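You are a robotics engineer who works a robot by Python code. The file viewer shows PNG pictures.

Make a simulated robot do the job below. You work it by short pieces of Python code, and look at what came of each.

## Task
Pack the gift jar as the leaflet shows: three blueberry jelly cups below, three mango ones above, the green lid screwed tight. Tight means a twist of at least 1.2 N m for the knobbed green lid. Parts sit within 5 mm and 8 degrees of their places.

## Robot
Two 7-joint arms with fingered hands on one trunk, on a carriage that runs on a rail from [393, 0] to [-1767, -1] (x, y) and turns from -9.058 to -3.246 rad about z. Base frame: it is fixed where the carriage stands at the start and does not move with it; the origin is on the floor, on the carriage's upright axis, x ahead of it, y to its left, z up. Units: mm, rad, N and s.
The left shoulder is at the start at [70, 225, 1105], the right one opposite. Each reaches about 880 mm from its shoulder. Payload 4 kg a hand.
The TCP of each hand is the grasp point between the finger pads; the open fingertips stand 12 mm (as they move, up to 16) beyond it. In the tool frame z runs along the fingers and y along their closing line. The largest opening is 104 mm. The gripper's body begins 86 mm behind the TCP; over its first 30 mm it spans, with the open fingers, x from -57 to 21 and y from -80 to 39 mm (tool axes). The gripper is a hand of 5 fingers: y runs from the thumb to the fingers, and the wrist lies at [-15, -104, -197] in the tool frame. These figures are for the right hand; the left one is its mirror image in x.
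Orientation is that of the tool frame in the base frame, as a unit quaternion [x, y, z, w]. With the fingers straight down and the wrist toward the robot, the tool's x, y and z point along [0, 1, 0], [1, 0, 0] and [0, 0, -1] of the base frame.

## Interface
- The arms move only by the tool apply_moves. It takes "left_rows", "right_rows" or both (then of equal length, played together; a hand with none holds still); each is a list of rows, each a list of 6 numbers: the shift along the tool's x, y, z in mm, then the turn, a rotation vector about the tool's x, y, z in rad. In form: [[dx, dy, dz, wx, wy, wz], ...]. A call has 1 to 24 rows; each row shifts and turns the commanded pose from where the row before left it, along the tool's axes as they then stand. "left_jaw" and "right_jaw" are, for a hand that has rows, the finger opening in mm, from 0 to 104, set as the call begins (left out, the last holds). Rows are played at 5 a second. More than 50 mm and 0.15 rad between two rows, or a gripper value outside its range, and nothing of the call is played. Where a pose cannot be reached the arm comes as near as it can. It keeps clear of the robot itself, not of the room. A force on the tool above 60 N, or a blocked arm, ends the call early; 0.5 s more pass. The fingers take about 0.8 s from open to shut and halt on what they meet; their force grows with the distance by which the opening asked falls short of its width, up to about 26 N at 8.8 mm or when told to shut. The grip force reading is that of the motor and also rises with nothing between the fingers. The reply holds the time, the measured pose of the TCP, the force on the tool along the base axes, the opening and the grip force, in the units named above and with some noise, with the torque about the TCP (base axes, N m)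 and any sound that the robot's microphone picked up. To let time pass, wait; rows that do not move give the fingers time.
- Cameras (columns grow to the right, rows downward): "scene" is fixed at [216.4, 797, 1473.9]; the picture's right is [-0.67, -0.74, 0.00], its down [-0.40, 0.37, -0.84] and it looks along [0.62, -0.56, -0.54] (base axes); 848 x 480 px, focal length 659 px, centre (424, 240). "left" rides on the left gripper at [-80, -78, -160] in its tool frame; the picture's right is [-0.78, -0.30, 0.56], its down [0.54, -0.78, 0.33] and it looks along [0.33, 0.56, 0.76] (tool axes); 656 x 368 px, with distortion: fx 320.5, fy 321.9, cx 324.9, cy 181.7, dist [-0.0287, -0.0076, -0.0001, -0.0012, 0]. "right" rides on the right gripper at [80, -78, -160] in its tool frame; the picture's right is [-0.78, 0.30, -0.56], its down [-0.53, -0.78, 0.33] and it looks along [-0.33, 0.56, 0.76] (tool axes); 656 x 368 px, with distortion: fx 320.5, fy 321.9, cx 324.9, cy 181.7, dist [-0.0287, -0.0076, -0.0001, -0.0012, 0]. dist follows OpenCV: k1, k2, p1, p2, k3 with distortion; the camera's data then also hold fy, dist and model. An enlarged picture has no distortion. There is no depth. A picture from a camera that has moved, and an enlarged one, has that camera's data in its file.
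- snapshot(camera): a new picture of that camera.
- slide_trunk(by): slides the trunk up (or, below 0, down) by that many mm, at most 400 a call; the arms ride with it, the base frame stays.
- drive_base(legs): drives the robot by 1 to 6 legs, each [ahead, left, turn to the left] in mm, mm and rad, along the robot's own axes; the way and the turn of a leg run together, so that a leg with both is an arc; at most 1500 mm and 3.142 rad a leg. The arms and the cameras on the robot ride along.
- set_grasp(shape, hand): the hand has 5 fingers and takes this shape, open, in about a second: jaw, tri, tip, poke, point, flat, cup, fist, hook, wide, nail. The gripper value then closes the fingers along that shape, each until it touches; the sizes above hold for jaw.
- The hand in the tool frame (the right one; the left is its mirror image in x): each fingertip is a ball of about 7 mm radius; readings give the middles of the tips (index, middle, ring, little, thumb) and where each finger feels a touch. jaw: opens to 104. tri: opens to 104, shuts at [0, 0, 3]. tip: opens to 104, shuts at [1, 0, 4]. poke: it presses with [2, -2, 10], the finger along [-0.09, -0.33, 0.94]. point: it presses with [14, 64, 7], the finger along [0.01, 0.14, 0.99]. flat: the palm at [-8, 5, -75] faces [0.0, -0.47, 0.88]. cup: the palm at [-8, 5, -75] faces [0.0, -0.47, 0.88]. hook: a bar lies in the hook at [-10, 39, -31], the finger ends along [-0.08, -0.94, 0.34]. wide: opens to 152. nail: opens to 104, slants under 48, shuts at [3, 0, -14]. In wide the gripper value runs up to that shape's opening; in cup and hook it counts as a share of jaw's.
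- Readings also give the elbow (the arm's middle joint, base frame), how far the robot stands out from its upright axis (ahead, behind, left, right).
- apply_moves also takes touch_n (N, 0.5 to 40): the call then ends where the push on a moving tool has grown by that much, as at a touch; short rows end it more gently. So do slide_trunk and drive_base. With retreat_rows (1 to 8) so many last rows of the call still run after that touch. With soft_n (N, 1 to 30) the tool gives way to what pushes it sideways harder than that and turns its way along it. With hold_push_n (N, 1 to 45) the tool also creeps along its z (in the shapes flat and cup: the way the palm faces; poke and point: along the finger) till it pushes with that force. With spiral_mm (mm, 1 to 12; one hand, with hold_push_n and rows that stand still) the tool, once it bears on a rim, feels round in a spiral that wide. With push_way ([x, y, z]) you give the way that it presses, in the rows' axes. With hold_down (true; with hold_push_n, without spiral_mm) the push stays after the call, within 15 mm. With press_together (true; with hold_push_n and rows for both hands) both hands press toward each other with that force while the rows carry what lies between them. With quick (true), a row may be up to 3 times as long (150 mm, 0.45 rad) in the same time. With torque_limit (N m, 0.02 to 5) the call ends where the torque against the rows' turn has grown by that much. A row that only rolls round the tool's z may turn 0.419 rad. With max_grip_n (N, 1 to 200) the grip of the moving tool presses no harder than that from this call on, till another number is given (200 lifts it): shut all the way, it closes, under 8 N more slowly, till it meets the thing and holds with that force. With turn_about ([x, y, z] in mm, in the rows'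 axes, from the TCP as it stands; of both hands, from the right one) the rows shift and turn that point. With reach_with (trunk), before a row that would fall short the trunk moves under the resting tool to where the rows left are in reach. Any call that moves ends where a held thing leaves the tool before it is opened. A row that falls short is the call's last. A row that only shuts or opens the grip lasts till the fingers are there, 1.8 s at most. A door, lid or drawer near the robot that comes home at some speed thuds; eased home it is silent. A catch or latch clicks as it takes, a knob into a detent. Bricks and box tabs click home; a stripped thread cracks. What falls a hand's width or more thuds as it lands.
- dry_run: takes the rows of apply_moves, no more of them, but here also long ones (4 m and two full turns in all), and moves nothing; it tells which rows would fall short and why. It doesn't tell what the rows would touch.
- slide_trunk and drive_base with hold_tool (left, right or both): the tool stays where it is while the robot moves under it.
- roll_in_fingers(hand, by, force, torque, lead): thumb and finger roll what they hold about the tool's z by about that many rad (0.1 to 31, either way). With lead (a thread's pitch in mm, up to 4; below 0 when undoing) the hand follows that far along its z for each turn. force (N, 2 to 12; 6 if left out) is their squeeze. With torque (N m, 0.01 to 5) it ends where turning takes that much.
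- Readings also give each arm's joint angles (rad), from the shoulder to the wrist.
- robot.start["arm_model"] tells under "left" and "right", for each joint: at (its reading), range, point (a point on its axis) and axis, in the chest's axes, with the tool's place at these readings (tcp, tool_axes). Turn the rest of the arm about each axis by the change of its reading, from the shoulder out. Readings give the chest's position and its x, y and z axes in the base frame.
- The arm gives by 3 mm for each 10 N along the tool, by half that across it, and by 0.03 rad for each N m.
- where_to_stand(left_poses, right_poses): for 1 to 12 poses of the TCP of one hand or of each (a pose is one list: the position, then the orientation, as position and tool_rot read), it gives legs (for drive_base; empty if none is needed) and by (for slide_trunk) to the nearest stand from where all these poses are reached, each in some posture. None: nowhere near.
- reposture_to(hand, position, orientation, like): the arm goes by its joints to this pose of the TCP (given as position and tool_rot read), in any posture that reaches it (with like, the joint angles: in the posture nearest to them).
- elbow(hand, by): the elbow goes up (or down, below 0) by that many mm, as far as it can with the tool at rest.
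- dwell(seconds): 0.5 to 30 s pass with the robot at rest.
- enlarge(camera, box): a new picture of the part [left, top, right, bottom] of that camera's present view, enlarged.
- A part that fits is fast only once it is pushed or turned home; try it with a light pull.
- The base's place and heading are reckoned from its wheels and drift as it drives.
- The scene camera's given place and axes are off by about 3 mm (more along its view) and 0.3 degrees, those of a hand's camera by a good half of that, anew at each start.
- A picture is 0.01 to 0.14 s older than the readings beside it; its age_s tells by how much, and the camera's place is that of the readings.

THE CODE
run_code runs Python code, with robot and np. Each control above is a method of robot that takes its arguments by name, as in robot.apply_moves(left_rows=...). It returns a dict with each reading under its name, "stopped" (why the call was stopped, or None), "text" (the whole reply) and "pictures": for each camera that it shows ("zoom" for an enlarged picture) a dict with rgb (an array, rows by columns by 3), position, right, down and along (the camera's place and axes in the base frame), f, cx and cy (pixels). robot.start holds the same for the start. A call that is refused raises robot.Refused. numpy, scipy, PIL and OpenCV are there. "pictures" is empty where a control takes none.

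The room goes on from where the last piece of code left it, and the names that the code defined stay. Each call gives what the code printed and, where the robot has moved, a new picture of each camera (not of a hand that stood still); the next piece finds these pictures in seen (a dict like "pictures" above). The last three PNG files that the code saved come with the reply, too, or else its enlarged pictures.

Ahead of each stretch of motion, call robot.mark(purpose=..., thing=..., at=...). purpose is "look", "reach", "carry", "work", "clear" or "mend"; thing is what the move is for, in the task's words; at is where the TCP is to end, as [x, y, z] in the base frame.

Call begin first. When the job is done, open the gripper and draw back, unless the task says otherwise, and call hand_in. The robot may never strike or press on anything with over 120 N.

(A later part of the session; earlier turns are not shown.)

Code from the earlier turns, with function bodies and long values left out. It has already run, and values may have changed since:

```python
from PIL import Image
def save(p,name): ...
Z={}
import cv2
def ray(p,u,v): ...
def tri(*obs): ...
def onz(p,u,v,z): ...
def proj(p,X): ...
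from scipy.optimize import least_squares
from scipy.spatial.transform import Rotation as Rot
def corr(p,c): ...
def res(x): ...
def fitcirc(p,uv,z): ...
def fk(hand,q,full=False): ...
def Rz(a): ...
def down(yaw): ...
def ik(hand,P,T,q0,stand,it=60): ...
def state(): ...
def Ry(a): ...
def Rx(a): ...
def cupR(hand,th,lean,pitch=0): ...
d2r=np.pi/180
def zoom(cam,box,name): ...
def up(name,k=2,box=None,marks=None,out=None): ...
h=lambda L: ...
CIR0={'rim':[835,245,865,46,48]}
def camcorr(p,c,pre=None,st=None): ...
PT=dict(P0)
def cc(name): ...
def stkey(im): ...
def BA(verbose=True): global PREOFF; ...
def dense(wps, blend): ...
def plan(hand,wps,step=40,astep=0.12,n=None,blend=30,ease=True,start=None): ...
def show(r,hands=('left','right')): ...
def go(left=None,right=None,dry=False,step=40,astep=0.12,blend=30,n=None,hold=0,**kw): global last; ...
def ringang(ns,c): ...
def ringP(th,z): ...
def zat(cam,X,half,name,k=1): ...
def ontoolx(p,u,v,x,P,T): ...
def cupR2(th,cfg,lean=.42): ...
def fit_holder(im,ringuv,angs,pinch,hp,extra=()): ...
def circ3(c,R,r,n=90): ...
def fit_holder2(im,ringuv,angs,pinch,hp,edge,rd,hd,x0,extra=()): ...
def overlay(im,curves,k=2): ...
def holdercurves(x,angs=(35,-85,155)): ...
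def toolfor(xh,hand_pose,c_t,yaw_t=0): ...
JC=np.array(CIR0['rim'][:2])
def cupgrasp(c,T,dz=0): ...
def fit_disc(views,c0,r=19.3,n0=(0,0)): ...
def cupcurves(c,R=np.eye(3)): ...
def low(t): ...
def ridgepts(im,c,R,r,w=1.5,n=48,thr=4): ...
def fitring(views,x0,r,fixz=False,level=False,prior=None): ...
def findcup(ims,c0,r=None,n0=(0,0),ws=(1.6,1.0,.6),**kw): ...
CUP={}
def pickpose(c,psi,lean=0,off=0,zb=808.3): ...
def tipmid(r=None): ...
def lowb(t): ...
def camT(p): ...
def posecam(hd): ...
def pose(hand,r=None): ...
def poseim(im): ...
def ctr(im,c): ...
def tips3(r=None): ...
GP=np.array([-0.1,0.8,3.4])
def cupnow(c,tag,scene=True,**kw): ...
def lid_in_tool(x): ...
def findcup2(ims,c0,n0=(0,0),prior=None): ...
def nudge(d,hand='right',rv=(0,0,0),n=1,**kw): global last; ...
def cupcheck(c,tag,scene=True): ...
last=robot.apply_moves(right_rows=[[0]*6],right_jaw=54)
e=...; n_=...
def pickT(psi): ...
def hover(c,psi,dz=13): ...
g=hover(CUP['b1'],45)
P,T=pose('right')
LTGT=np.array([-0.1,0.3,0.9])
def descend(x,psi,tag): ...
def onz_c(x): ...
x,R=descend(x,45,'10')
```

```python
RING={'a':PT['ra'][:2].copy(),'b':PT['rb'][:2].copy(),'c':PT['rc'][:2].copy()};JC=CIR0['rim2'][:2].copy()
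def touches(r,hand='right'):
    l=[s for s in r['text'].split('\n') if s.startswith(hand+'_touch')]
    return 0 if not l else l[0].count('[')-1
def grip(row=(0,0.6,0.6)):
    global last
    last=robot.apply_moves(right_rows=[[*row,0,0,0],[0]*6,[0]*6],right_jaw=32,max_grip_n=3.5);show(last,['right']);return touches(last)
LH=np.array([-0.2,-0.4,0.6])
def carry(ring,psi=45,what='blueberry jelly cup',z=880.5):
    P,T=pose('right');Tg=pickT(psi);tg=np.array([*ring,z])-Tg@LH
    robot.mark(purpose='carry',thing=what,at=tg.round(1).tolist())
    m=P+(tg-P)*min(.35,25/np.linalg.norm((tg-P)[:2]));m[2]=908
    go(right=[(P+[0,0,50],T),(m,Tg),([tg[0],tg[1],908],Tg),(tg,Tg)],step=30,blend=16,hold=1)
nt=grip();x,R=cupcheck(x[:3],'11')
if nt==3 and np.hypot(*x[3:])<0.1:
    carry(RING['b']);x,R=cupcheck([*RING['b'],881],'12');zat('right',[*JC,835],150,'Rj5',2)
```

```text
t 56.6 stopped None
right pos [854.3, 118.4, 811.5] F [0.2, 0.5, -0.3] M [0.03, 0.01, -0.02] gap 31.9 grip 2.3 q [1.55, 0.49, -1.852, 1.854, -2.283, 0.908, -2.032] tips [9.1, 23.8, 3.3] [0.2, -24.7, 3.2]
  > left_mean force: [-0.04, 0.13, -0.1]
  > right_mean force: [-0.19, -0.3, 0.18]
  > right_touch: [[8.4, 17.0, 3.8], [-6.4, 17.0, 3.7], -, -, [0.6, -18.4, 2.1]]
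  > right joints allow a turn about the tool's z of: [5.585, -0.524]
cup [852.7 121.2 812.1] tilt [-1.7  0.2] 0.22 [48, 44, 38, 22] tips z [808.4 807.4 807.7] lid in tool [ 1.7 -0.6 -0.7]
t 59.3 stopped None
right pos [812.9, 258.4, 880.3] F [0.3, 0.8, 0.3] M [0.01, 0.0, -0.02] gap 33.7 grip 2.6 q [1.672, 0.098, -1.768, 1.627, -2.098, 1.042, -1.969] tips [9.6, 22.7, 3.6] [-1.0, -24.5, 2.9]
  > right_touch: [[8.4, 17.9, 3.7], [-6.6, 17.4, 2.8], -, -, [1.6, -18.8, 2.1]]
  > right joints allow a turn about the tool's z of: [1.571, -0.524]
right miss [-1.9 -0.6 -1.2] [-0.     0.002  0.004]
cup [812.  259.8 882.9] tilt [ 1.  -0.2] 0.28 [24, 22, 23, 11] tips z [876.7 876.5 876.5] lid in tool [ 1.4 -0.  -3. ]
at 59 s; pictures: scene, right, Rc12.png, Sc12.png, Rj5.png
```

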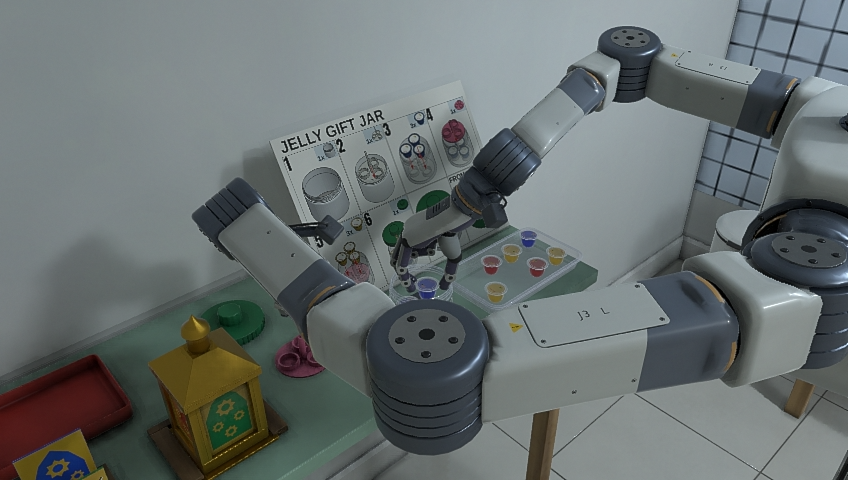

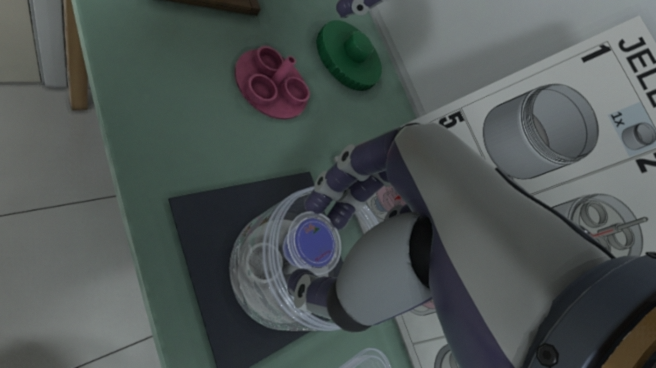

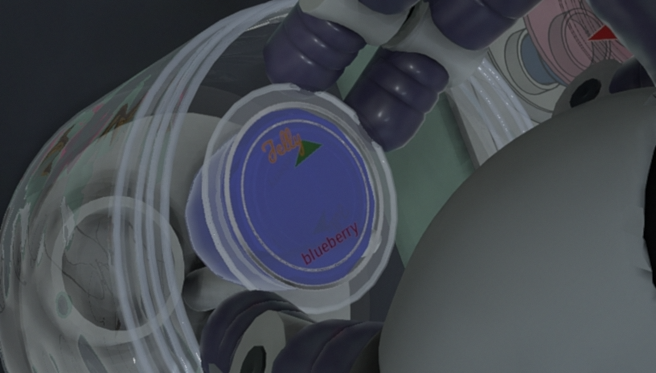

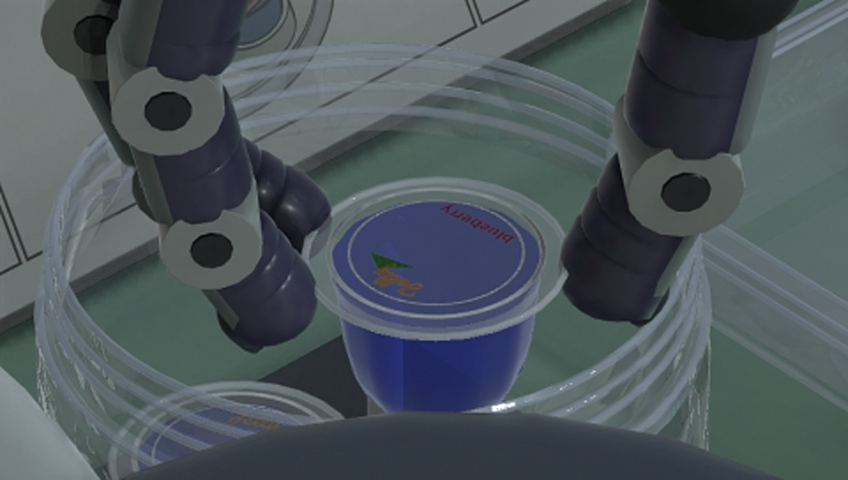

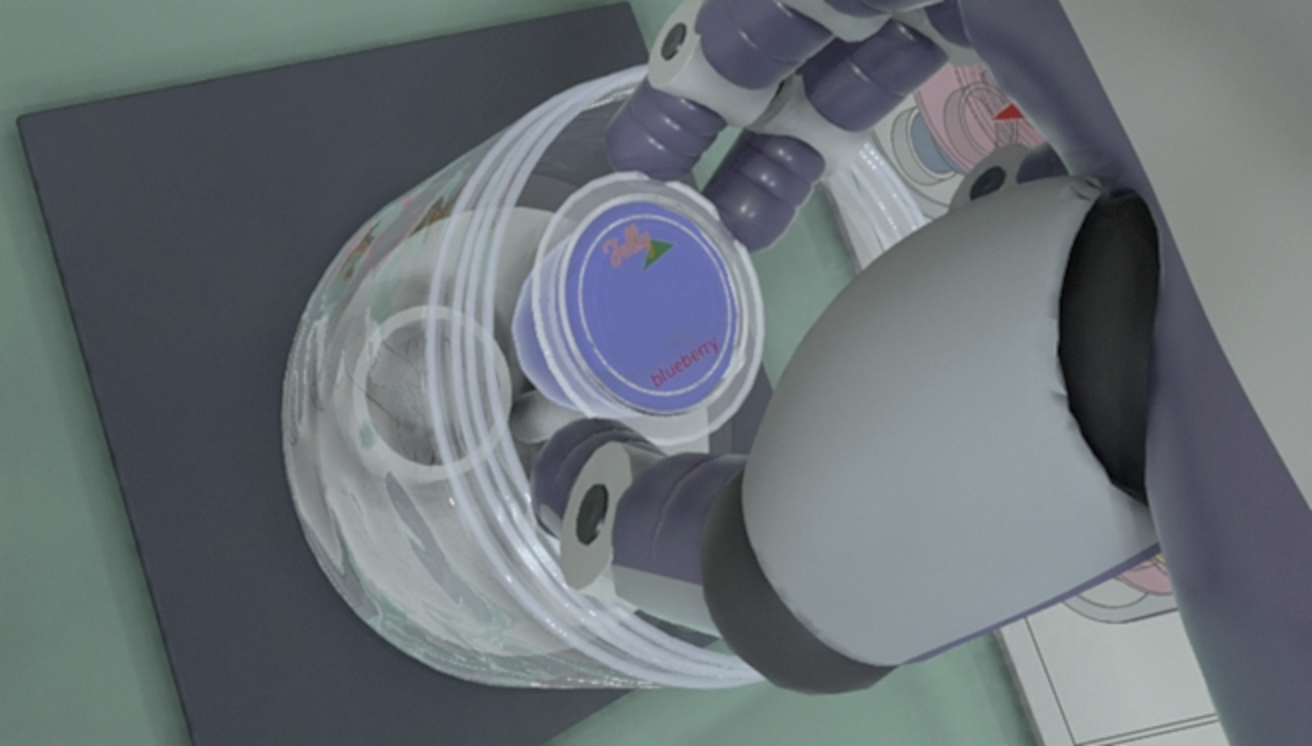

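```python
P,T=pose('right')
x,R,e,n_=findcup2(['Rc12','Sc12'],P+T@[1.0,-0.6,0]);print(x[:3].round(1),(x[3:]/d2r).round(1),e,n_,(T.T@(x[:3]-P)).round(1))
print('ring b',onz(cc('Rj5'),216,196,799.6).round(1),RING['b'],'mat',onz(cc('Rj5'),8,59,783).round(1),PT['mnl'])
k=CIR0['rim2'];overlay('Rj5',[circ3(k[:3],np.eye(3),k[3],120),circ3(PT['rb'],np.eye(3),14.5,40),circ3(x[:3],R,12,40)])
```

```text
[812.2 259.6 880.1] [-1.7 -0.9] 0.29 [32, 30, 48, 26] [ 1.  -0.1 -0.2]
ring b [813.6 258.5 799.6] [814.7527 259.0838] mat [762.2 328.9 783. ] [763.0899 329.9791 783.0039]
at 59 s; pictures: ov.png
```

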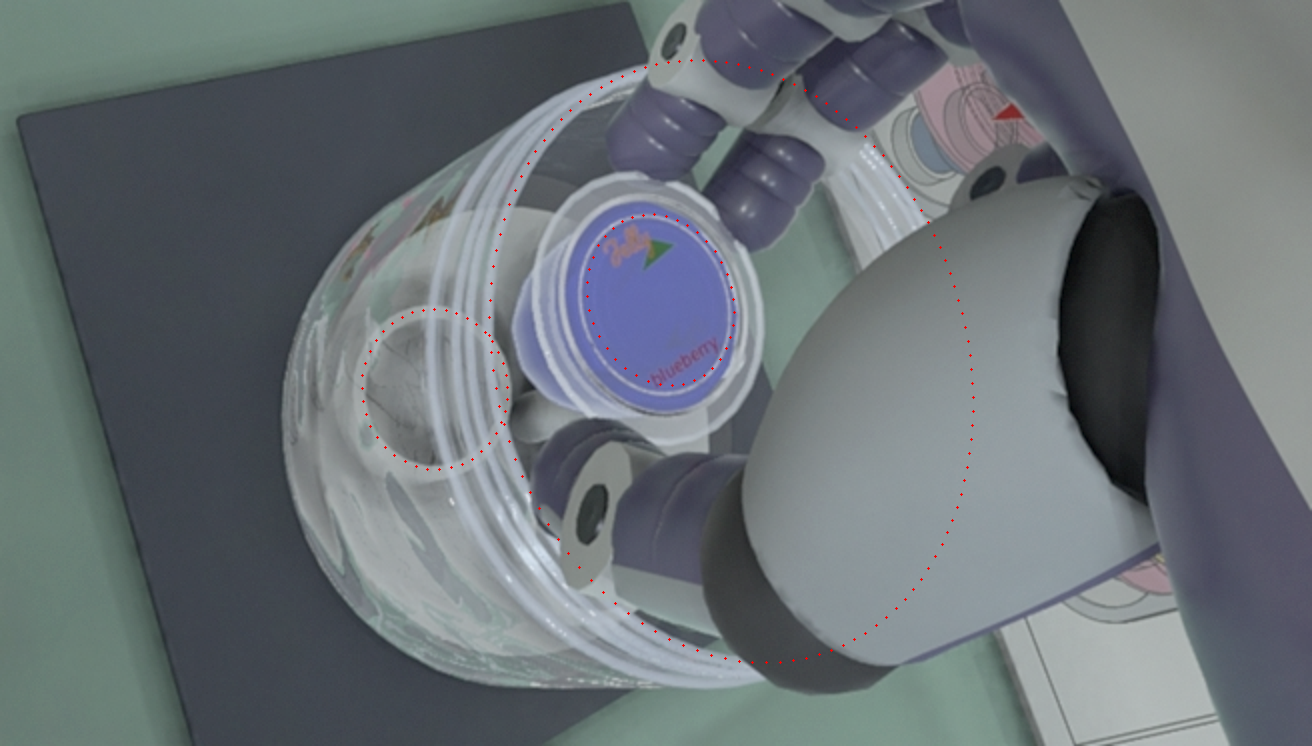

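```python
x0,R,e=fit_disc([('Rc12',[(290,84),(202,185),(312,313),(397,205),(232,112),(372,278)]),('Sc12',[(303,257),(574,260),(440,177),(440,341)])],[812,259,879],r=19.0);print(x0,e)
x,R,e,n_=findcup2(['Rc12','Sc12'],x0[:3]+[0,0,1.3],n0=tuple(x0[3:]));print(x[:3].round(1),(x[3:]/d2r).round(1),e,n_,(T.T@(x[:3]-P)).round(1))
def show2(ims,x):
    R=Rot.from_rotvec([x[3],x[4],0]).as_matrix();out=[]
    for im in ims:
        a=np.ascontiguousarray(np.clip((Z[im]['rgb']/255)**.75*280,0,255).astype(np.uint8))
        for u,v in proj(cc(im),np.vstack([circ3(x[:3],R,12,36),circ3(x[:3]-1.3*R[:,2],R,18.6,48),circ3(x[:3]-20*R[:,2],R,11.4,24)])): cv2.circle(a,(int(round(u)),int(round(v))),1,(255,0,0),-1)
        out.append(cv2.copyMakeBorder(a,0,480-a.shape[0],0,0,cv2.BORDER_CONSTANT))
    Image.fromarray(np.hstack(out)).save('ov.png')
show2(['Rc12','Sc12'],x)
```

```text
[811.8705 259.1739 878.6339   0.0333  -0.04  ] 0.6079791086827551
[812.1 259.6 880.1] [-1.6 -0.9] 0.32 [33, 30, 47, 27] [ 1.1 -0.2 -0.2]
at 59 s; pictures: ov.png
```

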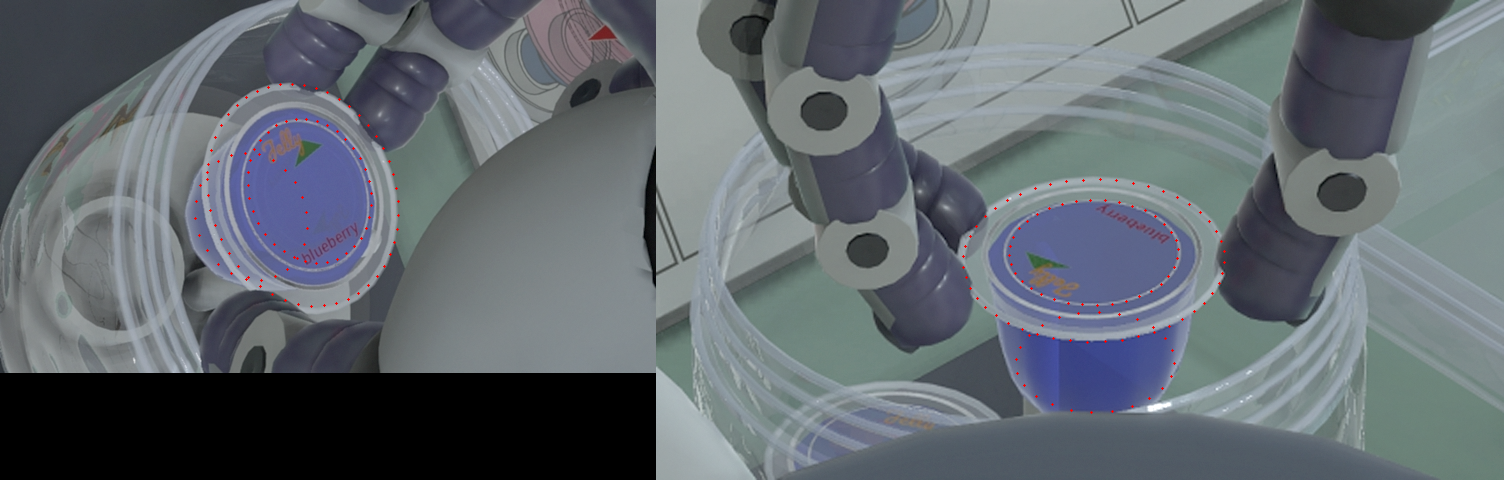

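```python
def findcup2(ims,c0,n0=(0,0),prior=None):
    x,R,e,n_=findcup(ims,np.array(c0,float),r=12.2,n0=n0)
    def RR(x): return Rot.from_rotvec([x[3],x[4],0]).as_matrix()
    rings=[(12.2,0.0,.9),(18.8,-1.3,.9)]
    for it in range(3):
        R=RR(x);V=[(im,r,dz,ridgepts(im,x[:3]+dz*R[:,2],R,r,w,thr=3)) for im in ims for r,dz,w in rings]
        def f(x):
            R=RR(x);o_=[]
            for im,r,dz,uv in V:
                p=cc(im)
                for u,v in uv:
                    o,d=ray(p,u,v);o=R.T@(o-x[:3]);d=R.T@d;X=o+d*(dz-o[2])/d[2];o_.append((np.linalg.norm(X[:2])-r)/0.35)
            return o_
        s=least_squares(f,x,loss='soft_l1',x_scale=[1,1,1,.05,.05]);x=s.x
    return x,RR(x),round(np.median(np.abs(s.fun))*.35,2),[len(v[3]) for v in V]
LH=np.array([1.1,-0.3,-0.2])
nudge([2.9,-0.6,-0.8],n=2)
P,T=pose('right');x,R=cupcheck(P+T@LH,'13');show2(['Rc13','Sc13'],x)
```

```text
t 60.3 stopped None
right pos [817.1, 258.4, 880.4] F [0.0, -0.3, 0.7] M [-0.05, -0.01, 0.0] gap 32.0 grip 0.8 q [1.669, 0.099, -1.77, 1.616, -2.094, 1.035, -1.979] tips [9.6, 22.7, 3.6] [0.1, -26.1, 3.5]
  > right_touch: [[8.1, 17.9, 3.7], [-7.5, 17.0, 4.1], -, -, [1.3, -18.5, 2.6]]
  > right joints allow a turn about the tool's z of: [1.571, -0.524]
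moved [ 4.7  0.4 -0.3]
cup [815.7 259.5 879.5] tilt [1.5 2.1] 0.2 [48, 45, 47, 33] tips z [876.4 876.2 875.6] lid in tool [ 1.6 -1.3  0.1]
at 60 s; pictures: scene, right, Rc13.png, Sc13.png, ov.png
```

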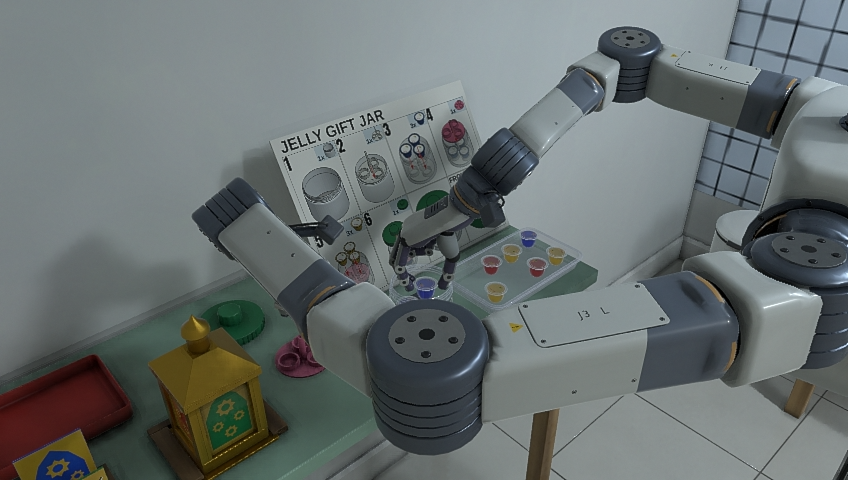

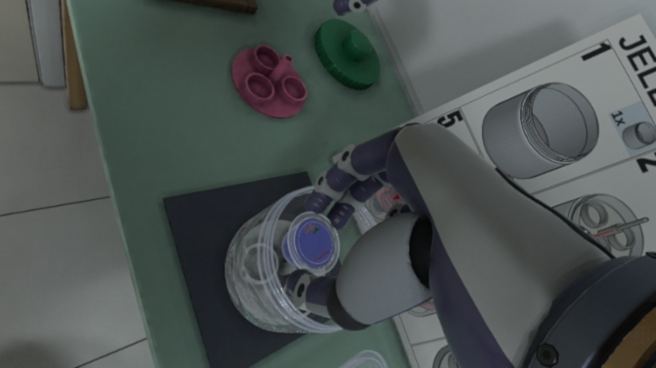

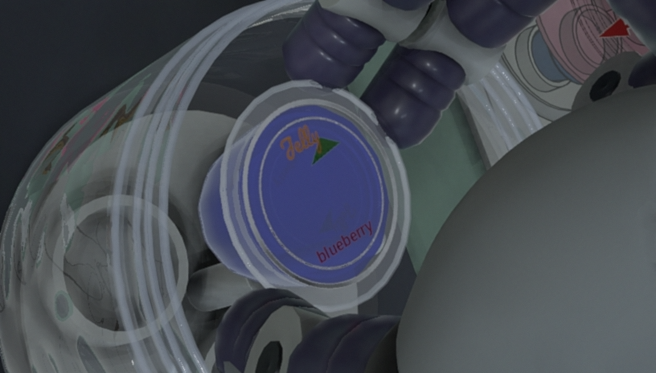

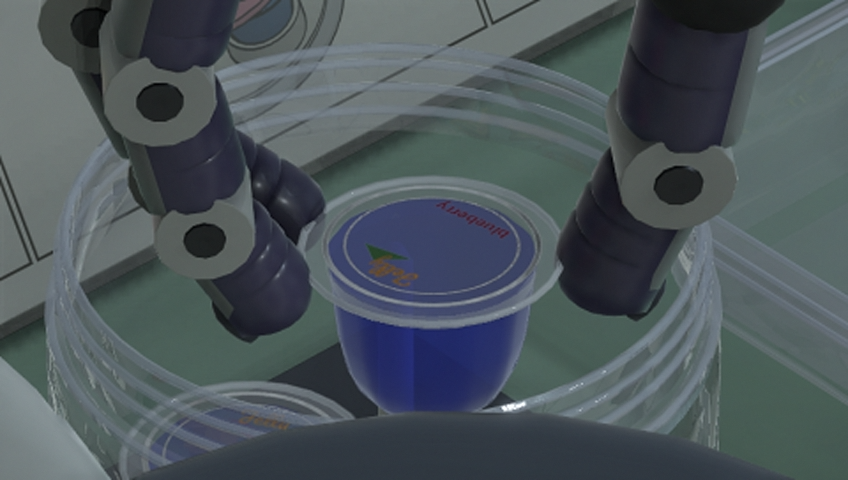

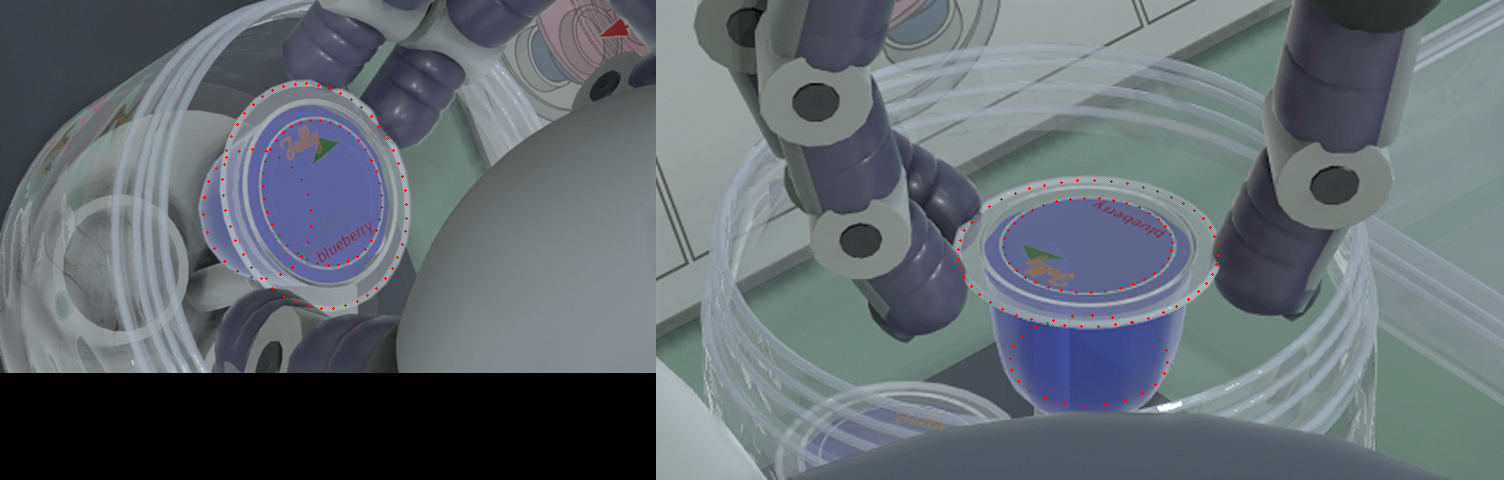

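```python
def release(ring,tag,zt=817,what='blueberry jelly cup'):
    global last
    robot.mark(purpose='clear',thing=what,at=pose('right')[0].round(1).tolist())
    last=robot.apply_moves(right_rows=[[0]*6],right_jaw=54);show(last,['right'])
    zat('right',[*JC,zt+8],120,'Rj'+tag,2);zat('left',[*JC,815],110,'Lj'+tag,2)
    x,R,e,n_=findcup2(['Rj'+tag,'Lj'+tag],[*ring,zt]);print('seated',x[:3].round(1),(x[3:]/d2r).round(1),e,n_)
release(RING['b'],'6')
```

```text
t 61.5 stopped None
right pos [817.1, 258.4, 880.6] F [-0.9, 0.1, 0.7] M [0.02, -0.01, -0.03] gap 53.7 grip 0.0 q [1.669, 0.099, -1.77, 1.618, -2.094, 1.035, -1.979] tips [8.5, 33.7, 4.3] [-0.3, -35.4, 2.9]
  > left_mean force: [0.26, 0.15, 0.1]
  > right_mean force: [0.24, 0.13, -0.01]
  > right joints allow a turn about the tool's z of: [1.571, -0.524]
seated [815.6 260.1 816.2] [3.7 1.2] 0.31 [41, 44, 33, 39]
at 61 s; pictures: scene, right, Rj6.png, Lj6.png
```

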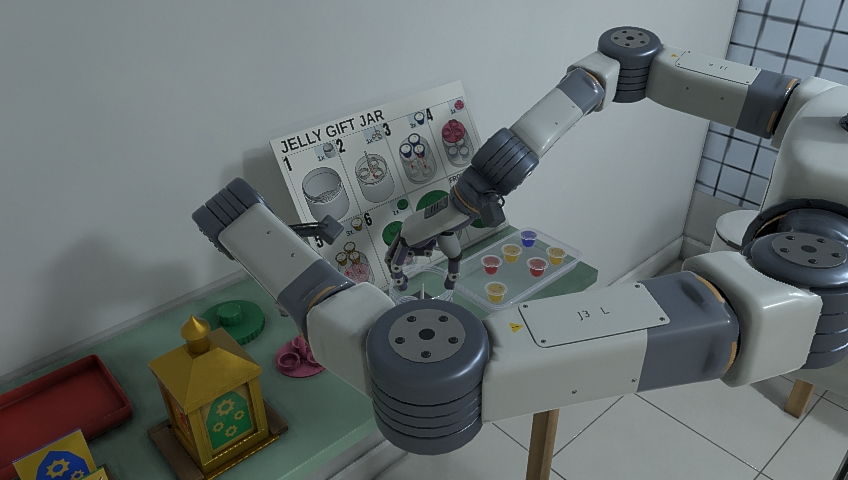

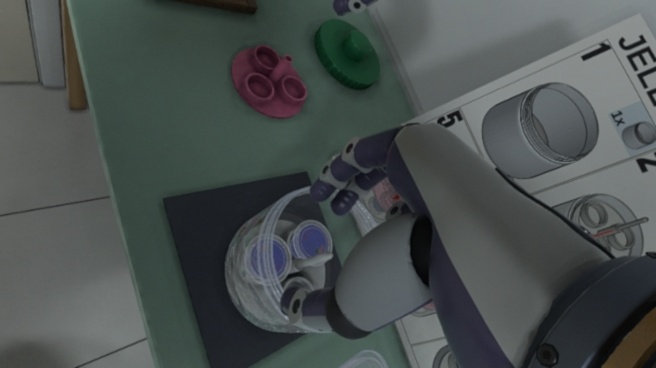

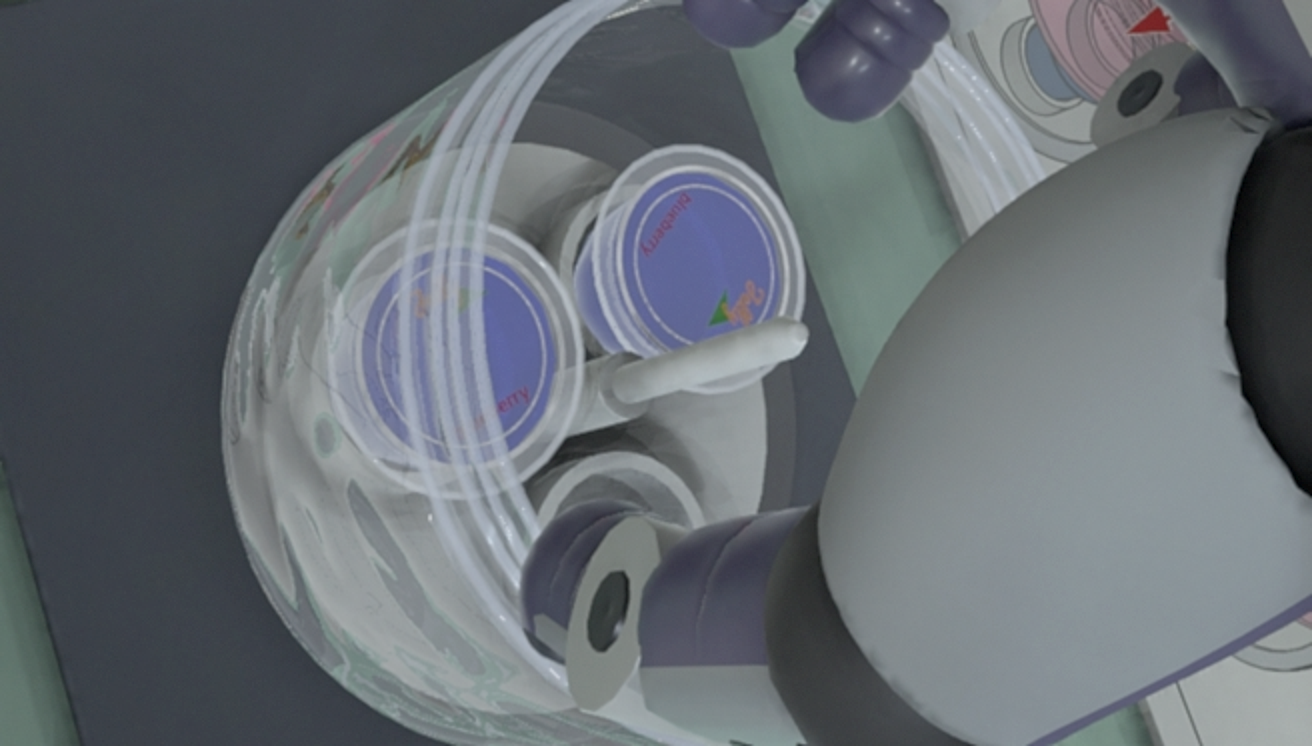

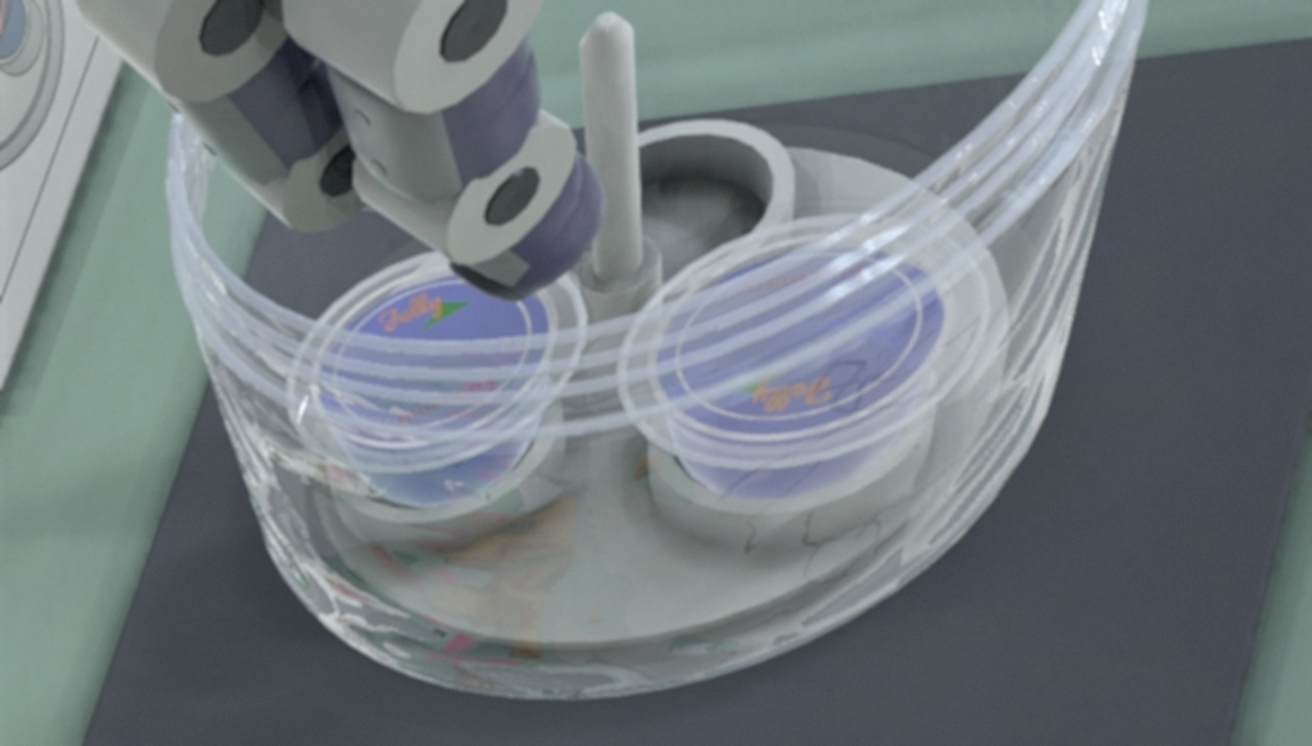

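```python
def relocate(keys,tag):
    zoom('scene',[450,228,574,312],'S'+tag)
    for k in keys:
        x,R,e,n_=findcup(['S'+tag],np.r_[CUP[k][:2],811.6],r=12.2,ws=(2.5,1.5,.8),fixz=True,level=True);CUP[k]=x[:3];print(k,x[:3].round(1),e,n_)
relocate(['m1','m2','m3','b3','r1','r2'],'11')
P,T=pose('right');Tg=pickT(40);tg=np.array([*CUP['b3'][:2],811.6+12.6+6])
robot.mark(purpose='mend',thing='blueberry jelly cup',at=tg.round(1).tolist())
r=go(right=[(P+[0,0,14],T),([840,150,893],Tg),(tg+[0,10,22],Tg),(tg,Tg)],right_jaw=6,step=36,blend=14,hold=1);print(last['right_fingertips'])
x,R=cupcheck(CUP['b3'],'14')
```

```text
m1 [794.2 121.1 811.6] 0.14 [38]
m2 [854.8  13.6 811.6] 0.13 [36]
m3 [795.2 -40.7 811.6] 0.14 [36]
b3 [867.4 -48.5 811.6] 0.08 [33]
r1 [854.4  67.7 811.6] 0.13 [37]
r2 [794.9  13.2 811.6] 0.16 [40]
t 64.0 stopped None
right pos [865.6, -49.5, 832.6] F [-0.3, -0.4, -0.4] M [0.01, 0.01, -0.01] gap 3.7 grip 0.1 q [1.677, 0.984, -1.951, 2.101, -2.213, 0.81, -2.213] tips [9.5, 10.1, 4.8] [0.0, -10.2, 3.5]
  > right joints allow a turn about the tool's z of: [5.76, -0.349]
right miss [ 0.2 -0.5  2.5] [-0.003 -0.002  0.   ]
[[9.5, 10.1, 4.8], [-9.5, 9.8, 4.3], [-25.1, -6.7, -54.8], [-36.1, -8.0, -62.0], [0.0, -10.2, 3.5]]
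cup [868.6 -49.5 811.1] tilt [-1.2 -0.6] 0.33 [32, 28, 36, 20] tips z [828.1 828.6 829. ] lid in tool [-0.9  0.1 21.7]
at 64 s; pictures: scene, right, S11.png, Rc14.png, Sc14.png
```

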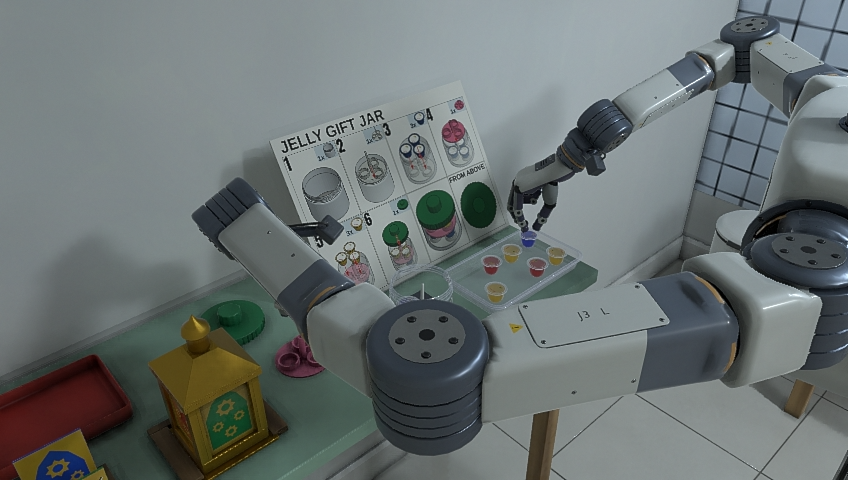

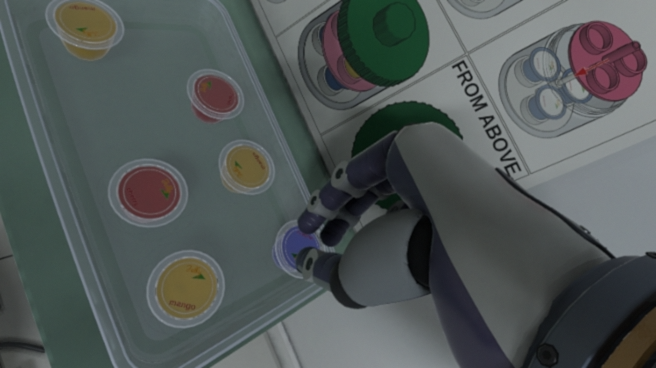

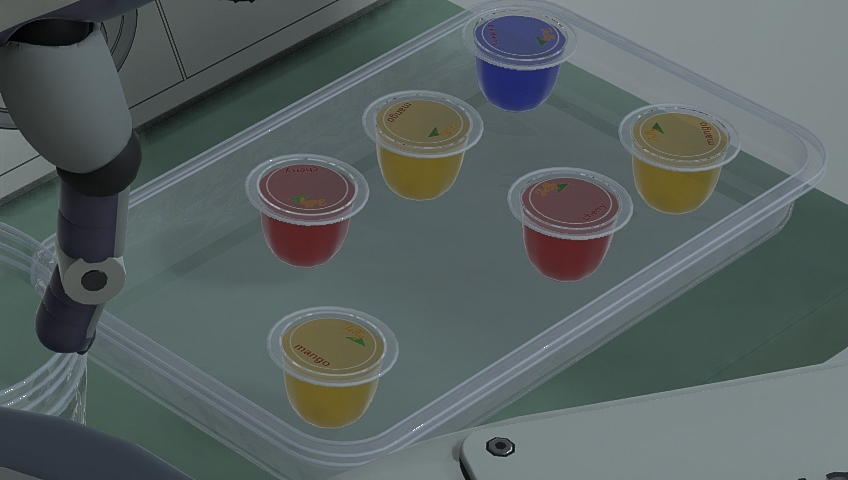

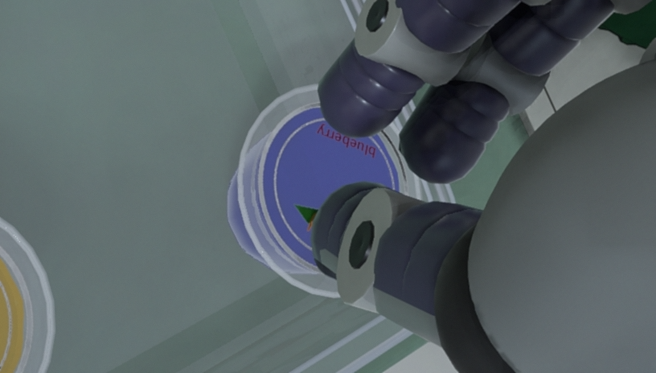

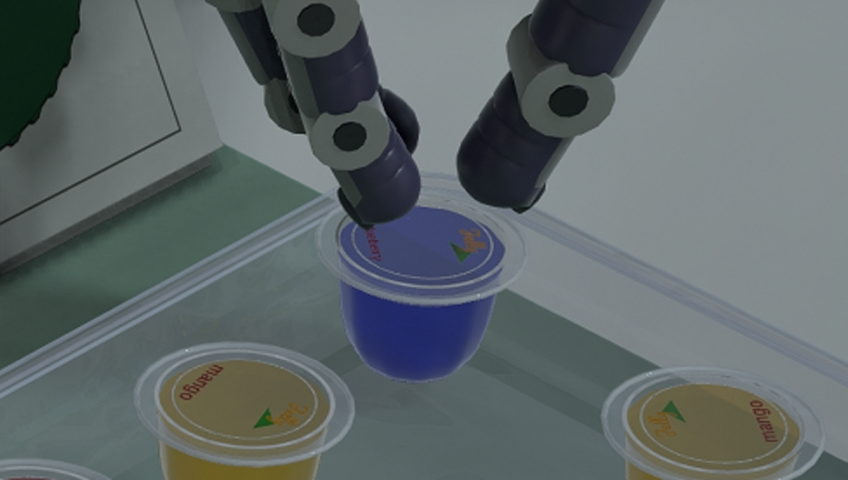

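```python
last=robot.apply_moves(right_rows=[[-0.4,-1.0,2.5,0,0,0],[-0.4,-0.8,2.5,0,0,0]]+[[0,0,1.0,0,0,0]]*7,touch_n=1.2);show(last,['right']);print(pose('right')[0])
zat('scene',CUP['b3'],40,'Sc15')
```

```text
t 66.0 stopped stopped in row 8 (right hand): the force on the tool changed by as much as was asked; the commanded pose now lies on the row's line, as far along as the tool got
right pos [866.2, -52.5, 822.8] F [-0.3, -0.2, -0.2] M [0.03, 0.02, -0.03] gap 8.4 grip 0.1 q [1.655, 0.988, -1.955, 2.1, -2.241, 0.799, -2.204] tips [7.7, 9.6, 3.9] [0.5, -10.2, 1.6]
  > right joints allow a turn about the tool's z of: [5.76, -0.349]
  > stopped in row 8 (right hand): the force on the tool changed by as much as was asked; the commanded pose now lies on the row's line, as far along as the tool got
[866.4233 -51.9556 822.9449]
at 66 s; pictures: scene, right, Sc15.png
```

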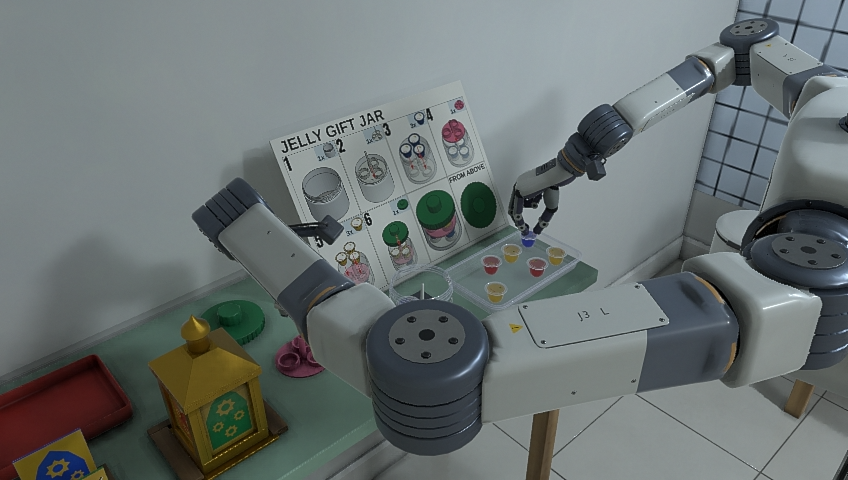

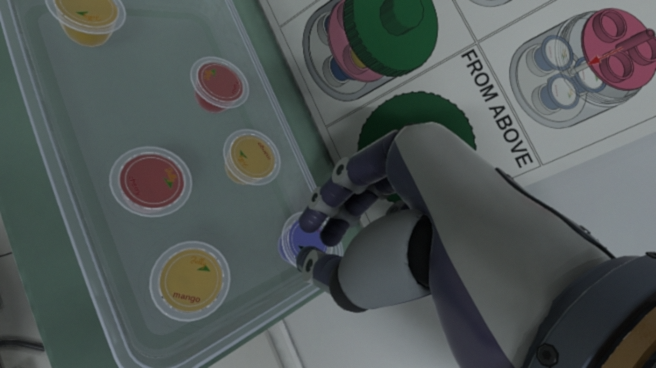

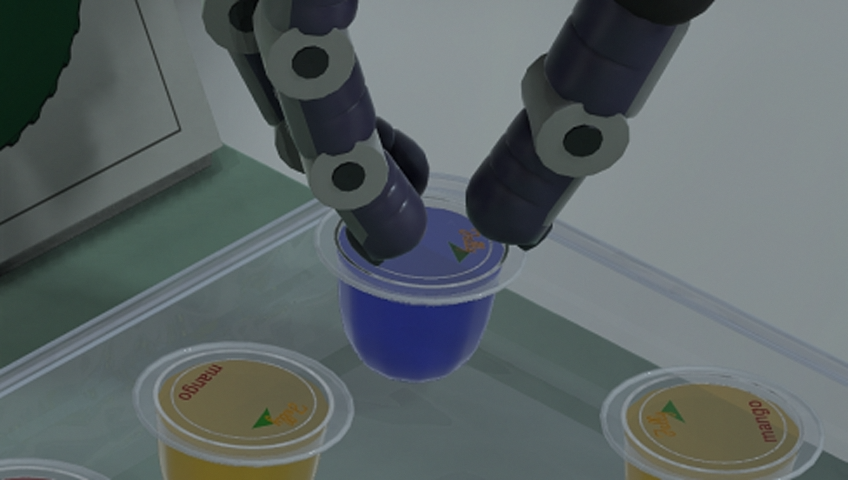

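```python
P,T=pose('right');d=T.T@np.array([-18.5,8.5,0])/6
last=robot.apply_moves(right_rows=[[0,0,0.6,0,0,0]]+[[*d.tolist(),0,0,0]]*6,hold_push_n=1.6);show(last,['right']);print(pose('right')[0])
zat('scene',[858,-45,811],50,'Sc16')
```

```text
t 67.9 stopped None
right pos [846.6, -43.2, 822.6] F [0.6, 0.1, 2.0] M [-0.01, 0.0, -0.01] gap 5.2 grip 0.1 q [1.634, 0.979, -1.943, 2.155, -2.3, 0.843, -2.131] tips [7.7, 9.6, 3.9] [-0.2, -10.9, 2.7]
  > right_touch: [[5.3, 11.5, 11.6], [-12.6, 6.3, 10.4], -, -, -]
  > right joints allow a turn about the tool's z of: [5.585, -0.349]
[847.2681 -43.4831 821.5707]
at 68 s; pictures: scene, right, Sc16.png
```

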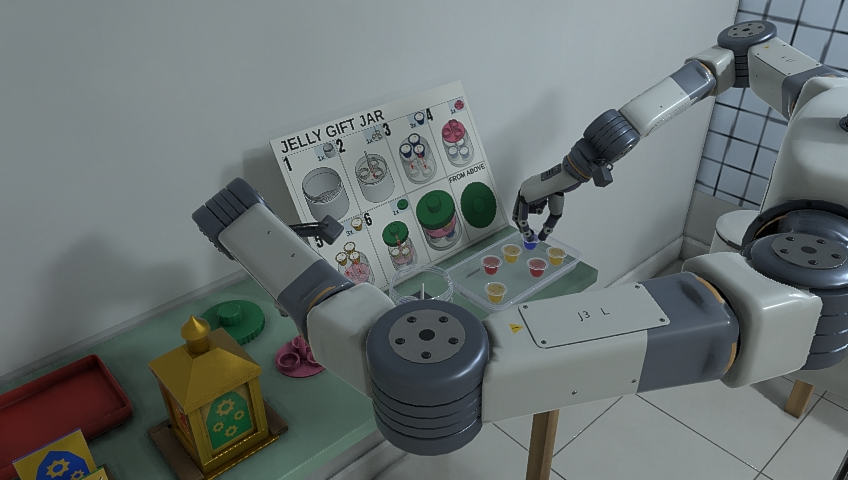

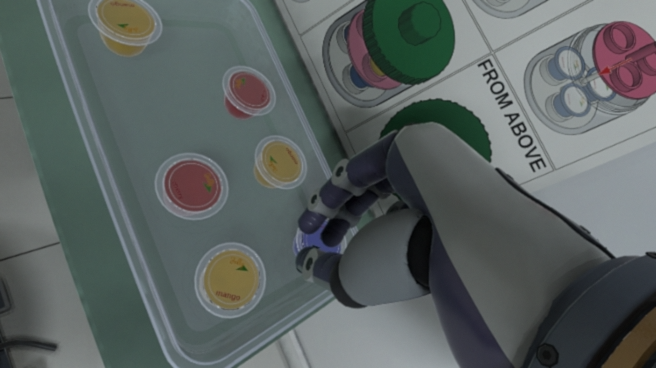

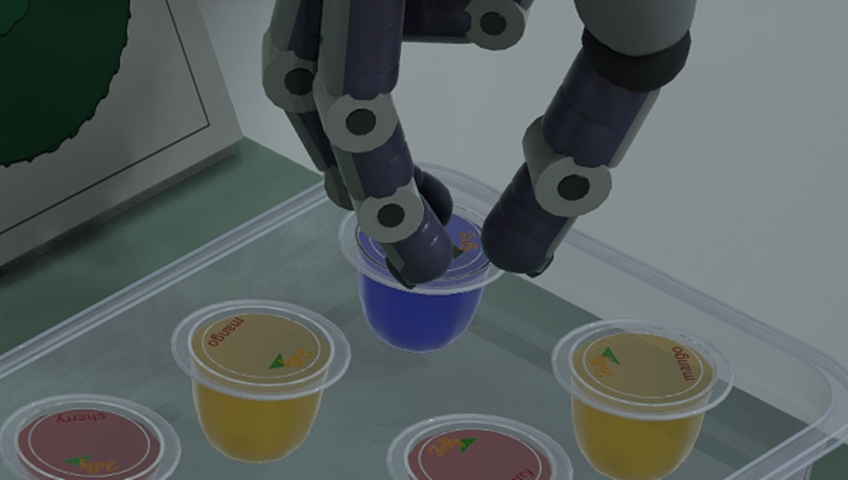

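```python
print('b3',onz(cc('Sc16'),421,243,810.3).round(1),'bottom',onz(cc('Sc16'),417,327,789).round(1),'m2',onz(cc('Sc16'),261,346,811.6).round(1),'m3',onz(cc('Sc16'),642,367,811.6).round(1))
zoom('right',[180,120,400,368],'Rt2');up('Rt2')
```

```text
b3 [858.9 -44.  810.3] bottom [857.4 -43.7 789. ] m2 [854.   14.4 811.6] m3 [794.2 -39.4 811.6]
at 68 s; pictures: Rt2.png
```

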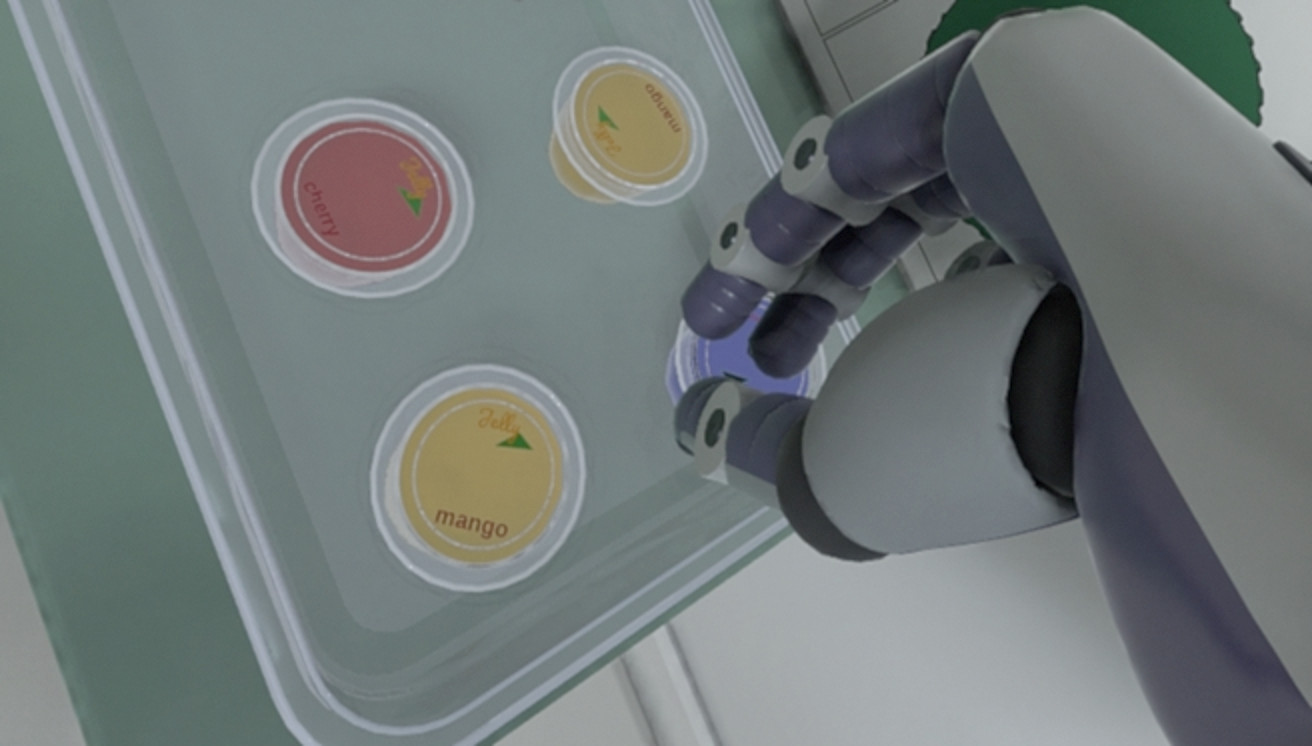

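```python
print([onz(cc('Rt2'),*uv,806).round(1) for uv in h([(703,30),(768,160),(600,608),(740,503)])])
P,T=pose('right');d=T.T@np.array([-7.5,5.5,0])/3
last=robot.apply_moves(right_rows=[[*d.tolist(),0,0,0]]*3,hold_push_n=1.8);show(last,['right'])
P,T=pose('right');g=hover([854,-41.5],48,15)
robot.mark(purpose='reach',thing='blueberry jelly cup',at=(g[0]-[0,0,15]).round(1).tolist())
r=go(right=[(P+[0,0,8],T)],n=1)
r=go(right=[g],n=3,right_jaw=42,hold=1);print(last['right_fingertips'])
relocate(['m1','m2','m3'],'12');zat('scene',[854,-41,811],40,'Sc17');zat('right',[854,-41,811],110,'Rc17')
```

```text
[array([888.3,  33.3, 806. ]), array([890.2,  -3.3, 806. ]), array([806.5, -72.8, 806. ]), array([843.1, -70.5, 806. ])]
t 69.0 stopped None
right pos [840.3, -38.9, 822.0] F [-0.7, -1.0, 3.5] M [-0.05, -0.03, 0.0] gap 4.3 grip 0.0 q [1.628, 0.969, -1.936, 2.173, -2.318, 0.866, -2.103] tips [8.7, 9.9, 4.1] [-0.2, -10.9, 2.7]
  > right_touch: [-, [-13.6, 6.9, 12.6], -, -, -]
  > right joints allow a turn about the tool's z of: [5.585, -0.524]
t 70.3 stopped None
right pos [838.7, -36.7, 829.3] F [-1.1, 0.2, -1.0] M [0.0, 0.01, -0.01] gap 4.4 grip 0.0 q [1.642, 0.972, -1.929, 2.182, -2.297, 0.874, -2.112] tips [8.7, 9.9, 4.1] [-0.2, -10.9, 2.7]
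  > right joints allow a turn about the tool's z of: [5.585, -0.349]
right miss [ 0.2  0.5 -2.1] [0.    0.002 0.002]
t 71.4 stopped None
right pos [853.1, -41.0, 827.9] F [0.4, 0.7, 0.2] M [0.01, 0.03, -0.02] gap 39.3 grip 0.1 q [1.676, 0.986, -1.962, 2.105, -2.145, 0.74, -2.374] tips [8.9, 28.6, 3.6] [0.8, -28.8, 3.5]
  > right joints allow a turn about the tool's z of: [5.76, -0.175]
right miss [-0.1  1.2  2. ] [-0.005 -0.001  0.   ]
[[8.9, 28.6, 3.6], [-9.5, 28.5, 4.3], [-25.1, -6.7, -54.8], [-36.1, -8.0, -62.0], [0.8, -28.8, 3.5]]
m1 [793.7 122.7 811.6] 0.13 [37]
m2 [854.1  15.1 811.6] 0.13 [38]
m3 [794.6 -39.5 811.6] 0.13 [38]
at 71 s; pictures: scene, right, S12.png, Sc17.png, Rc17.png
```

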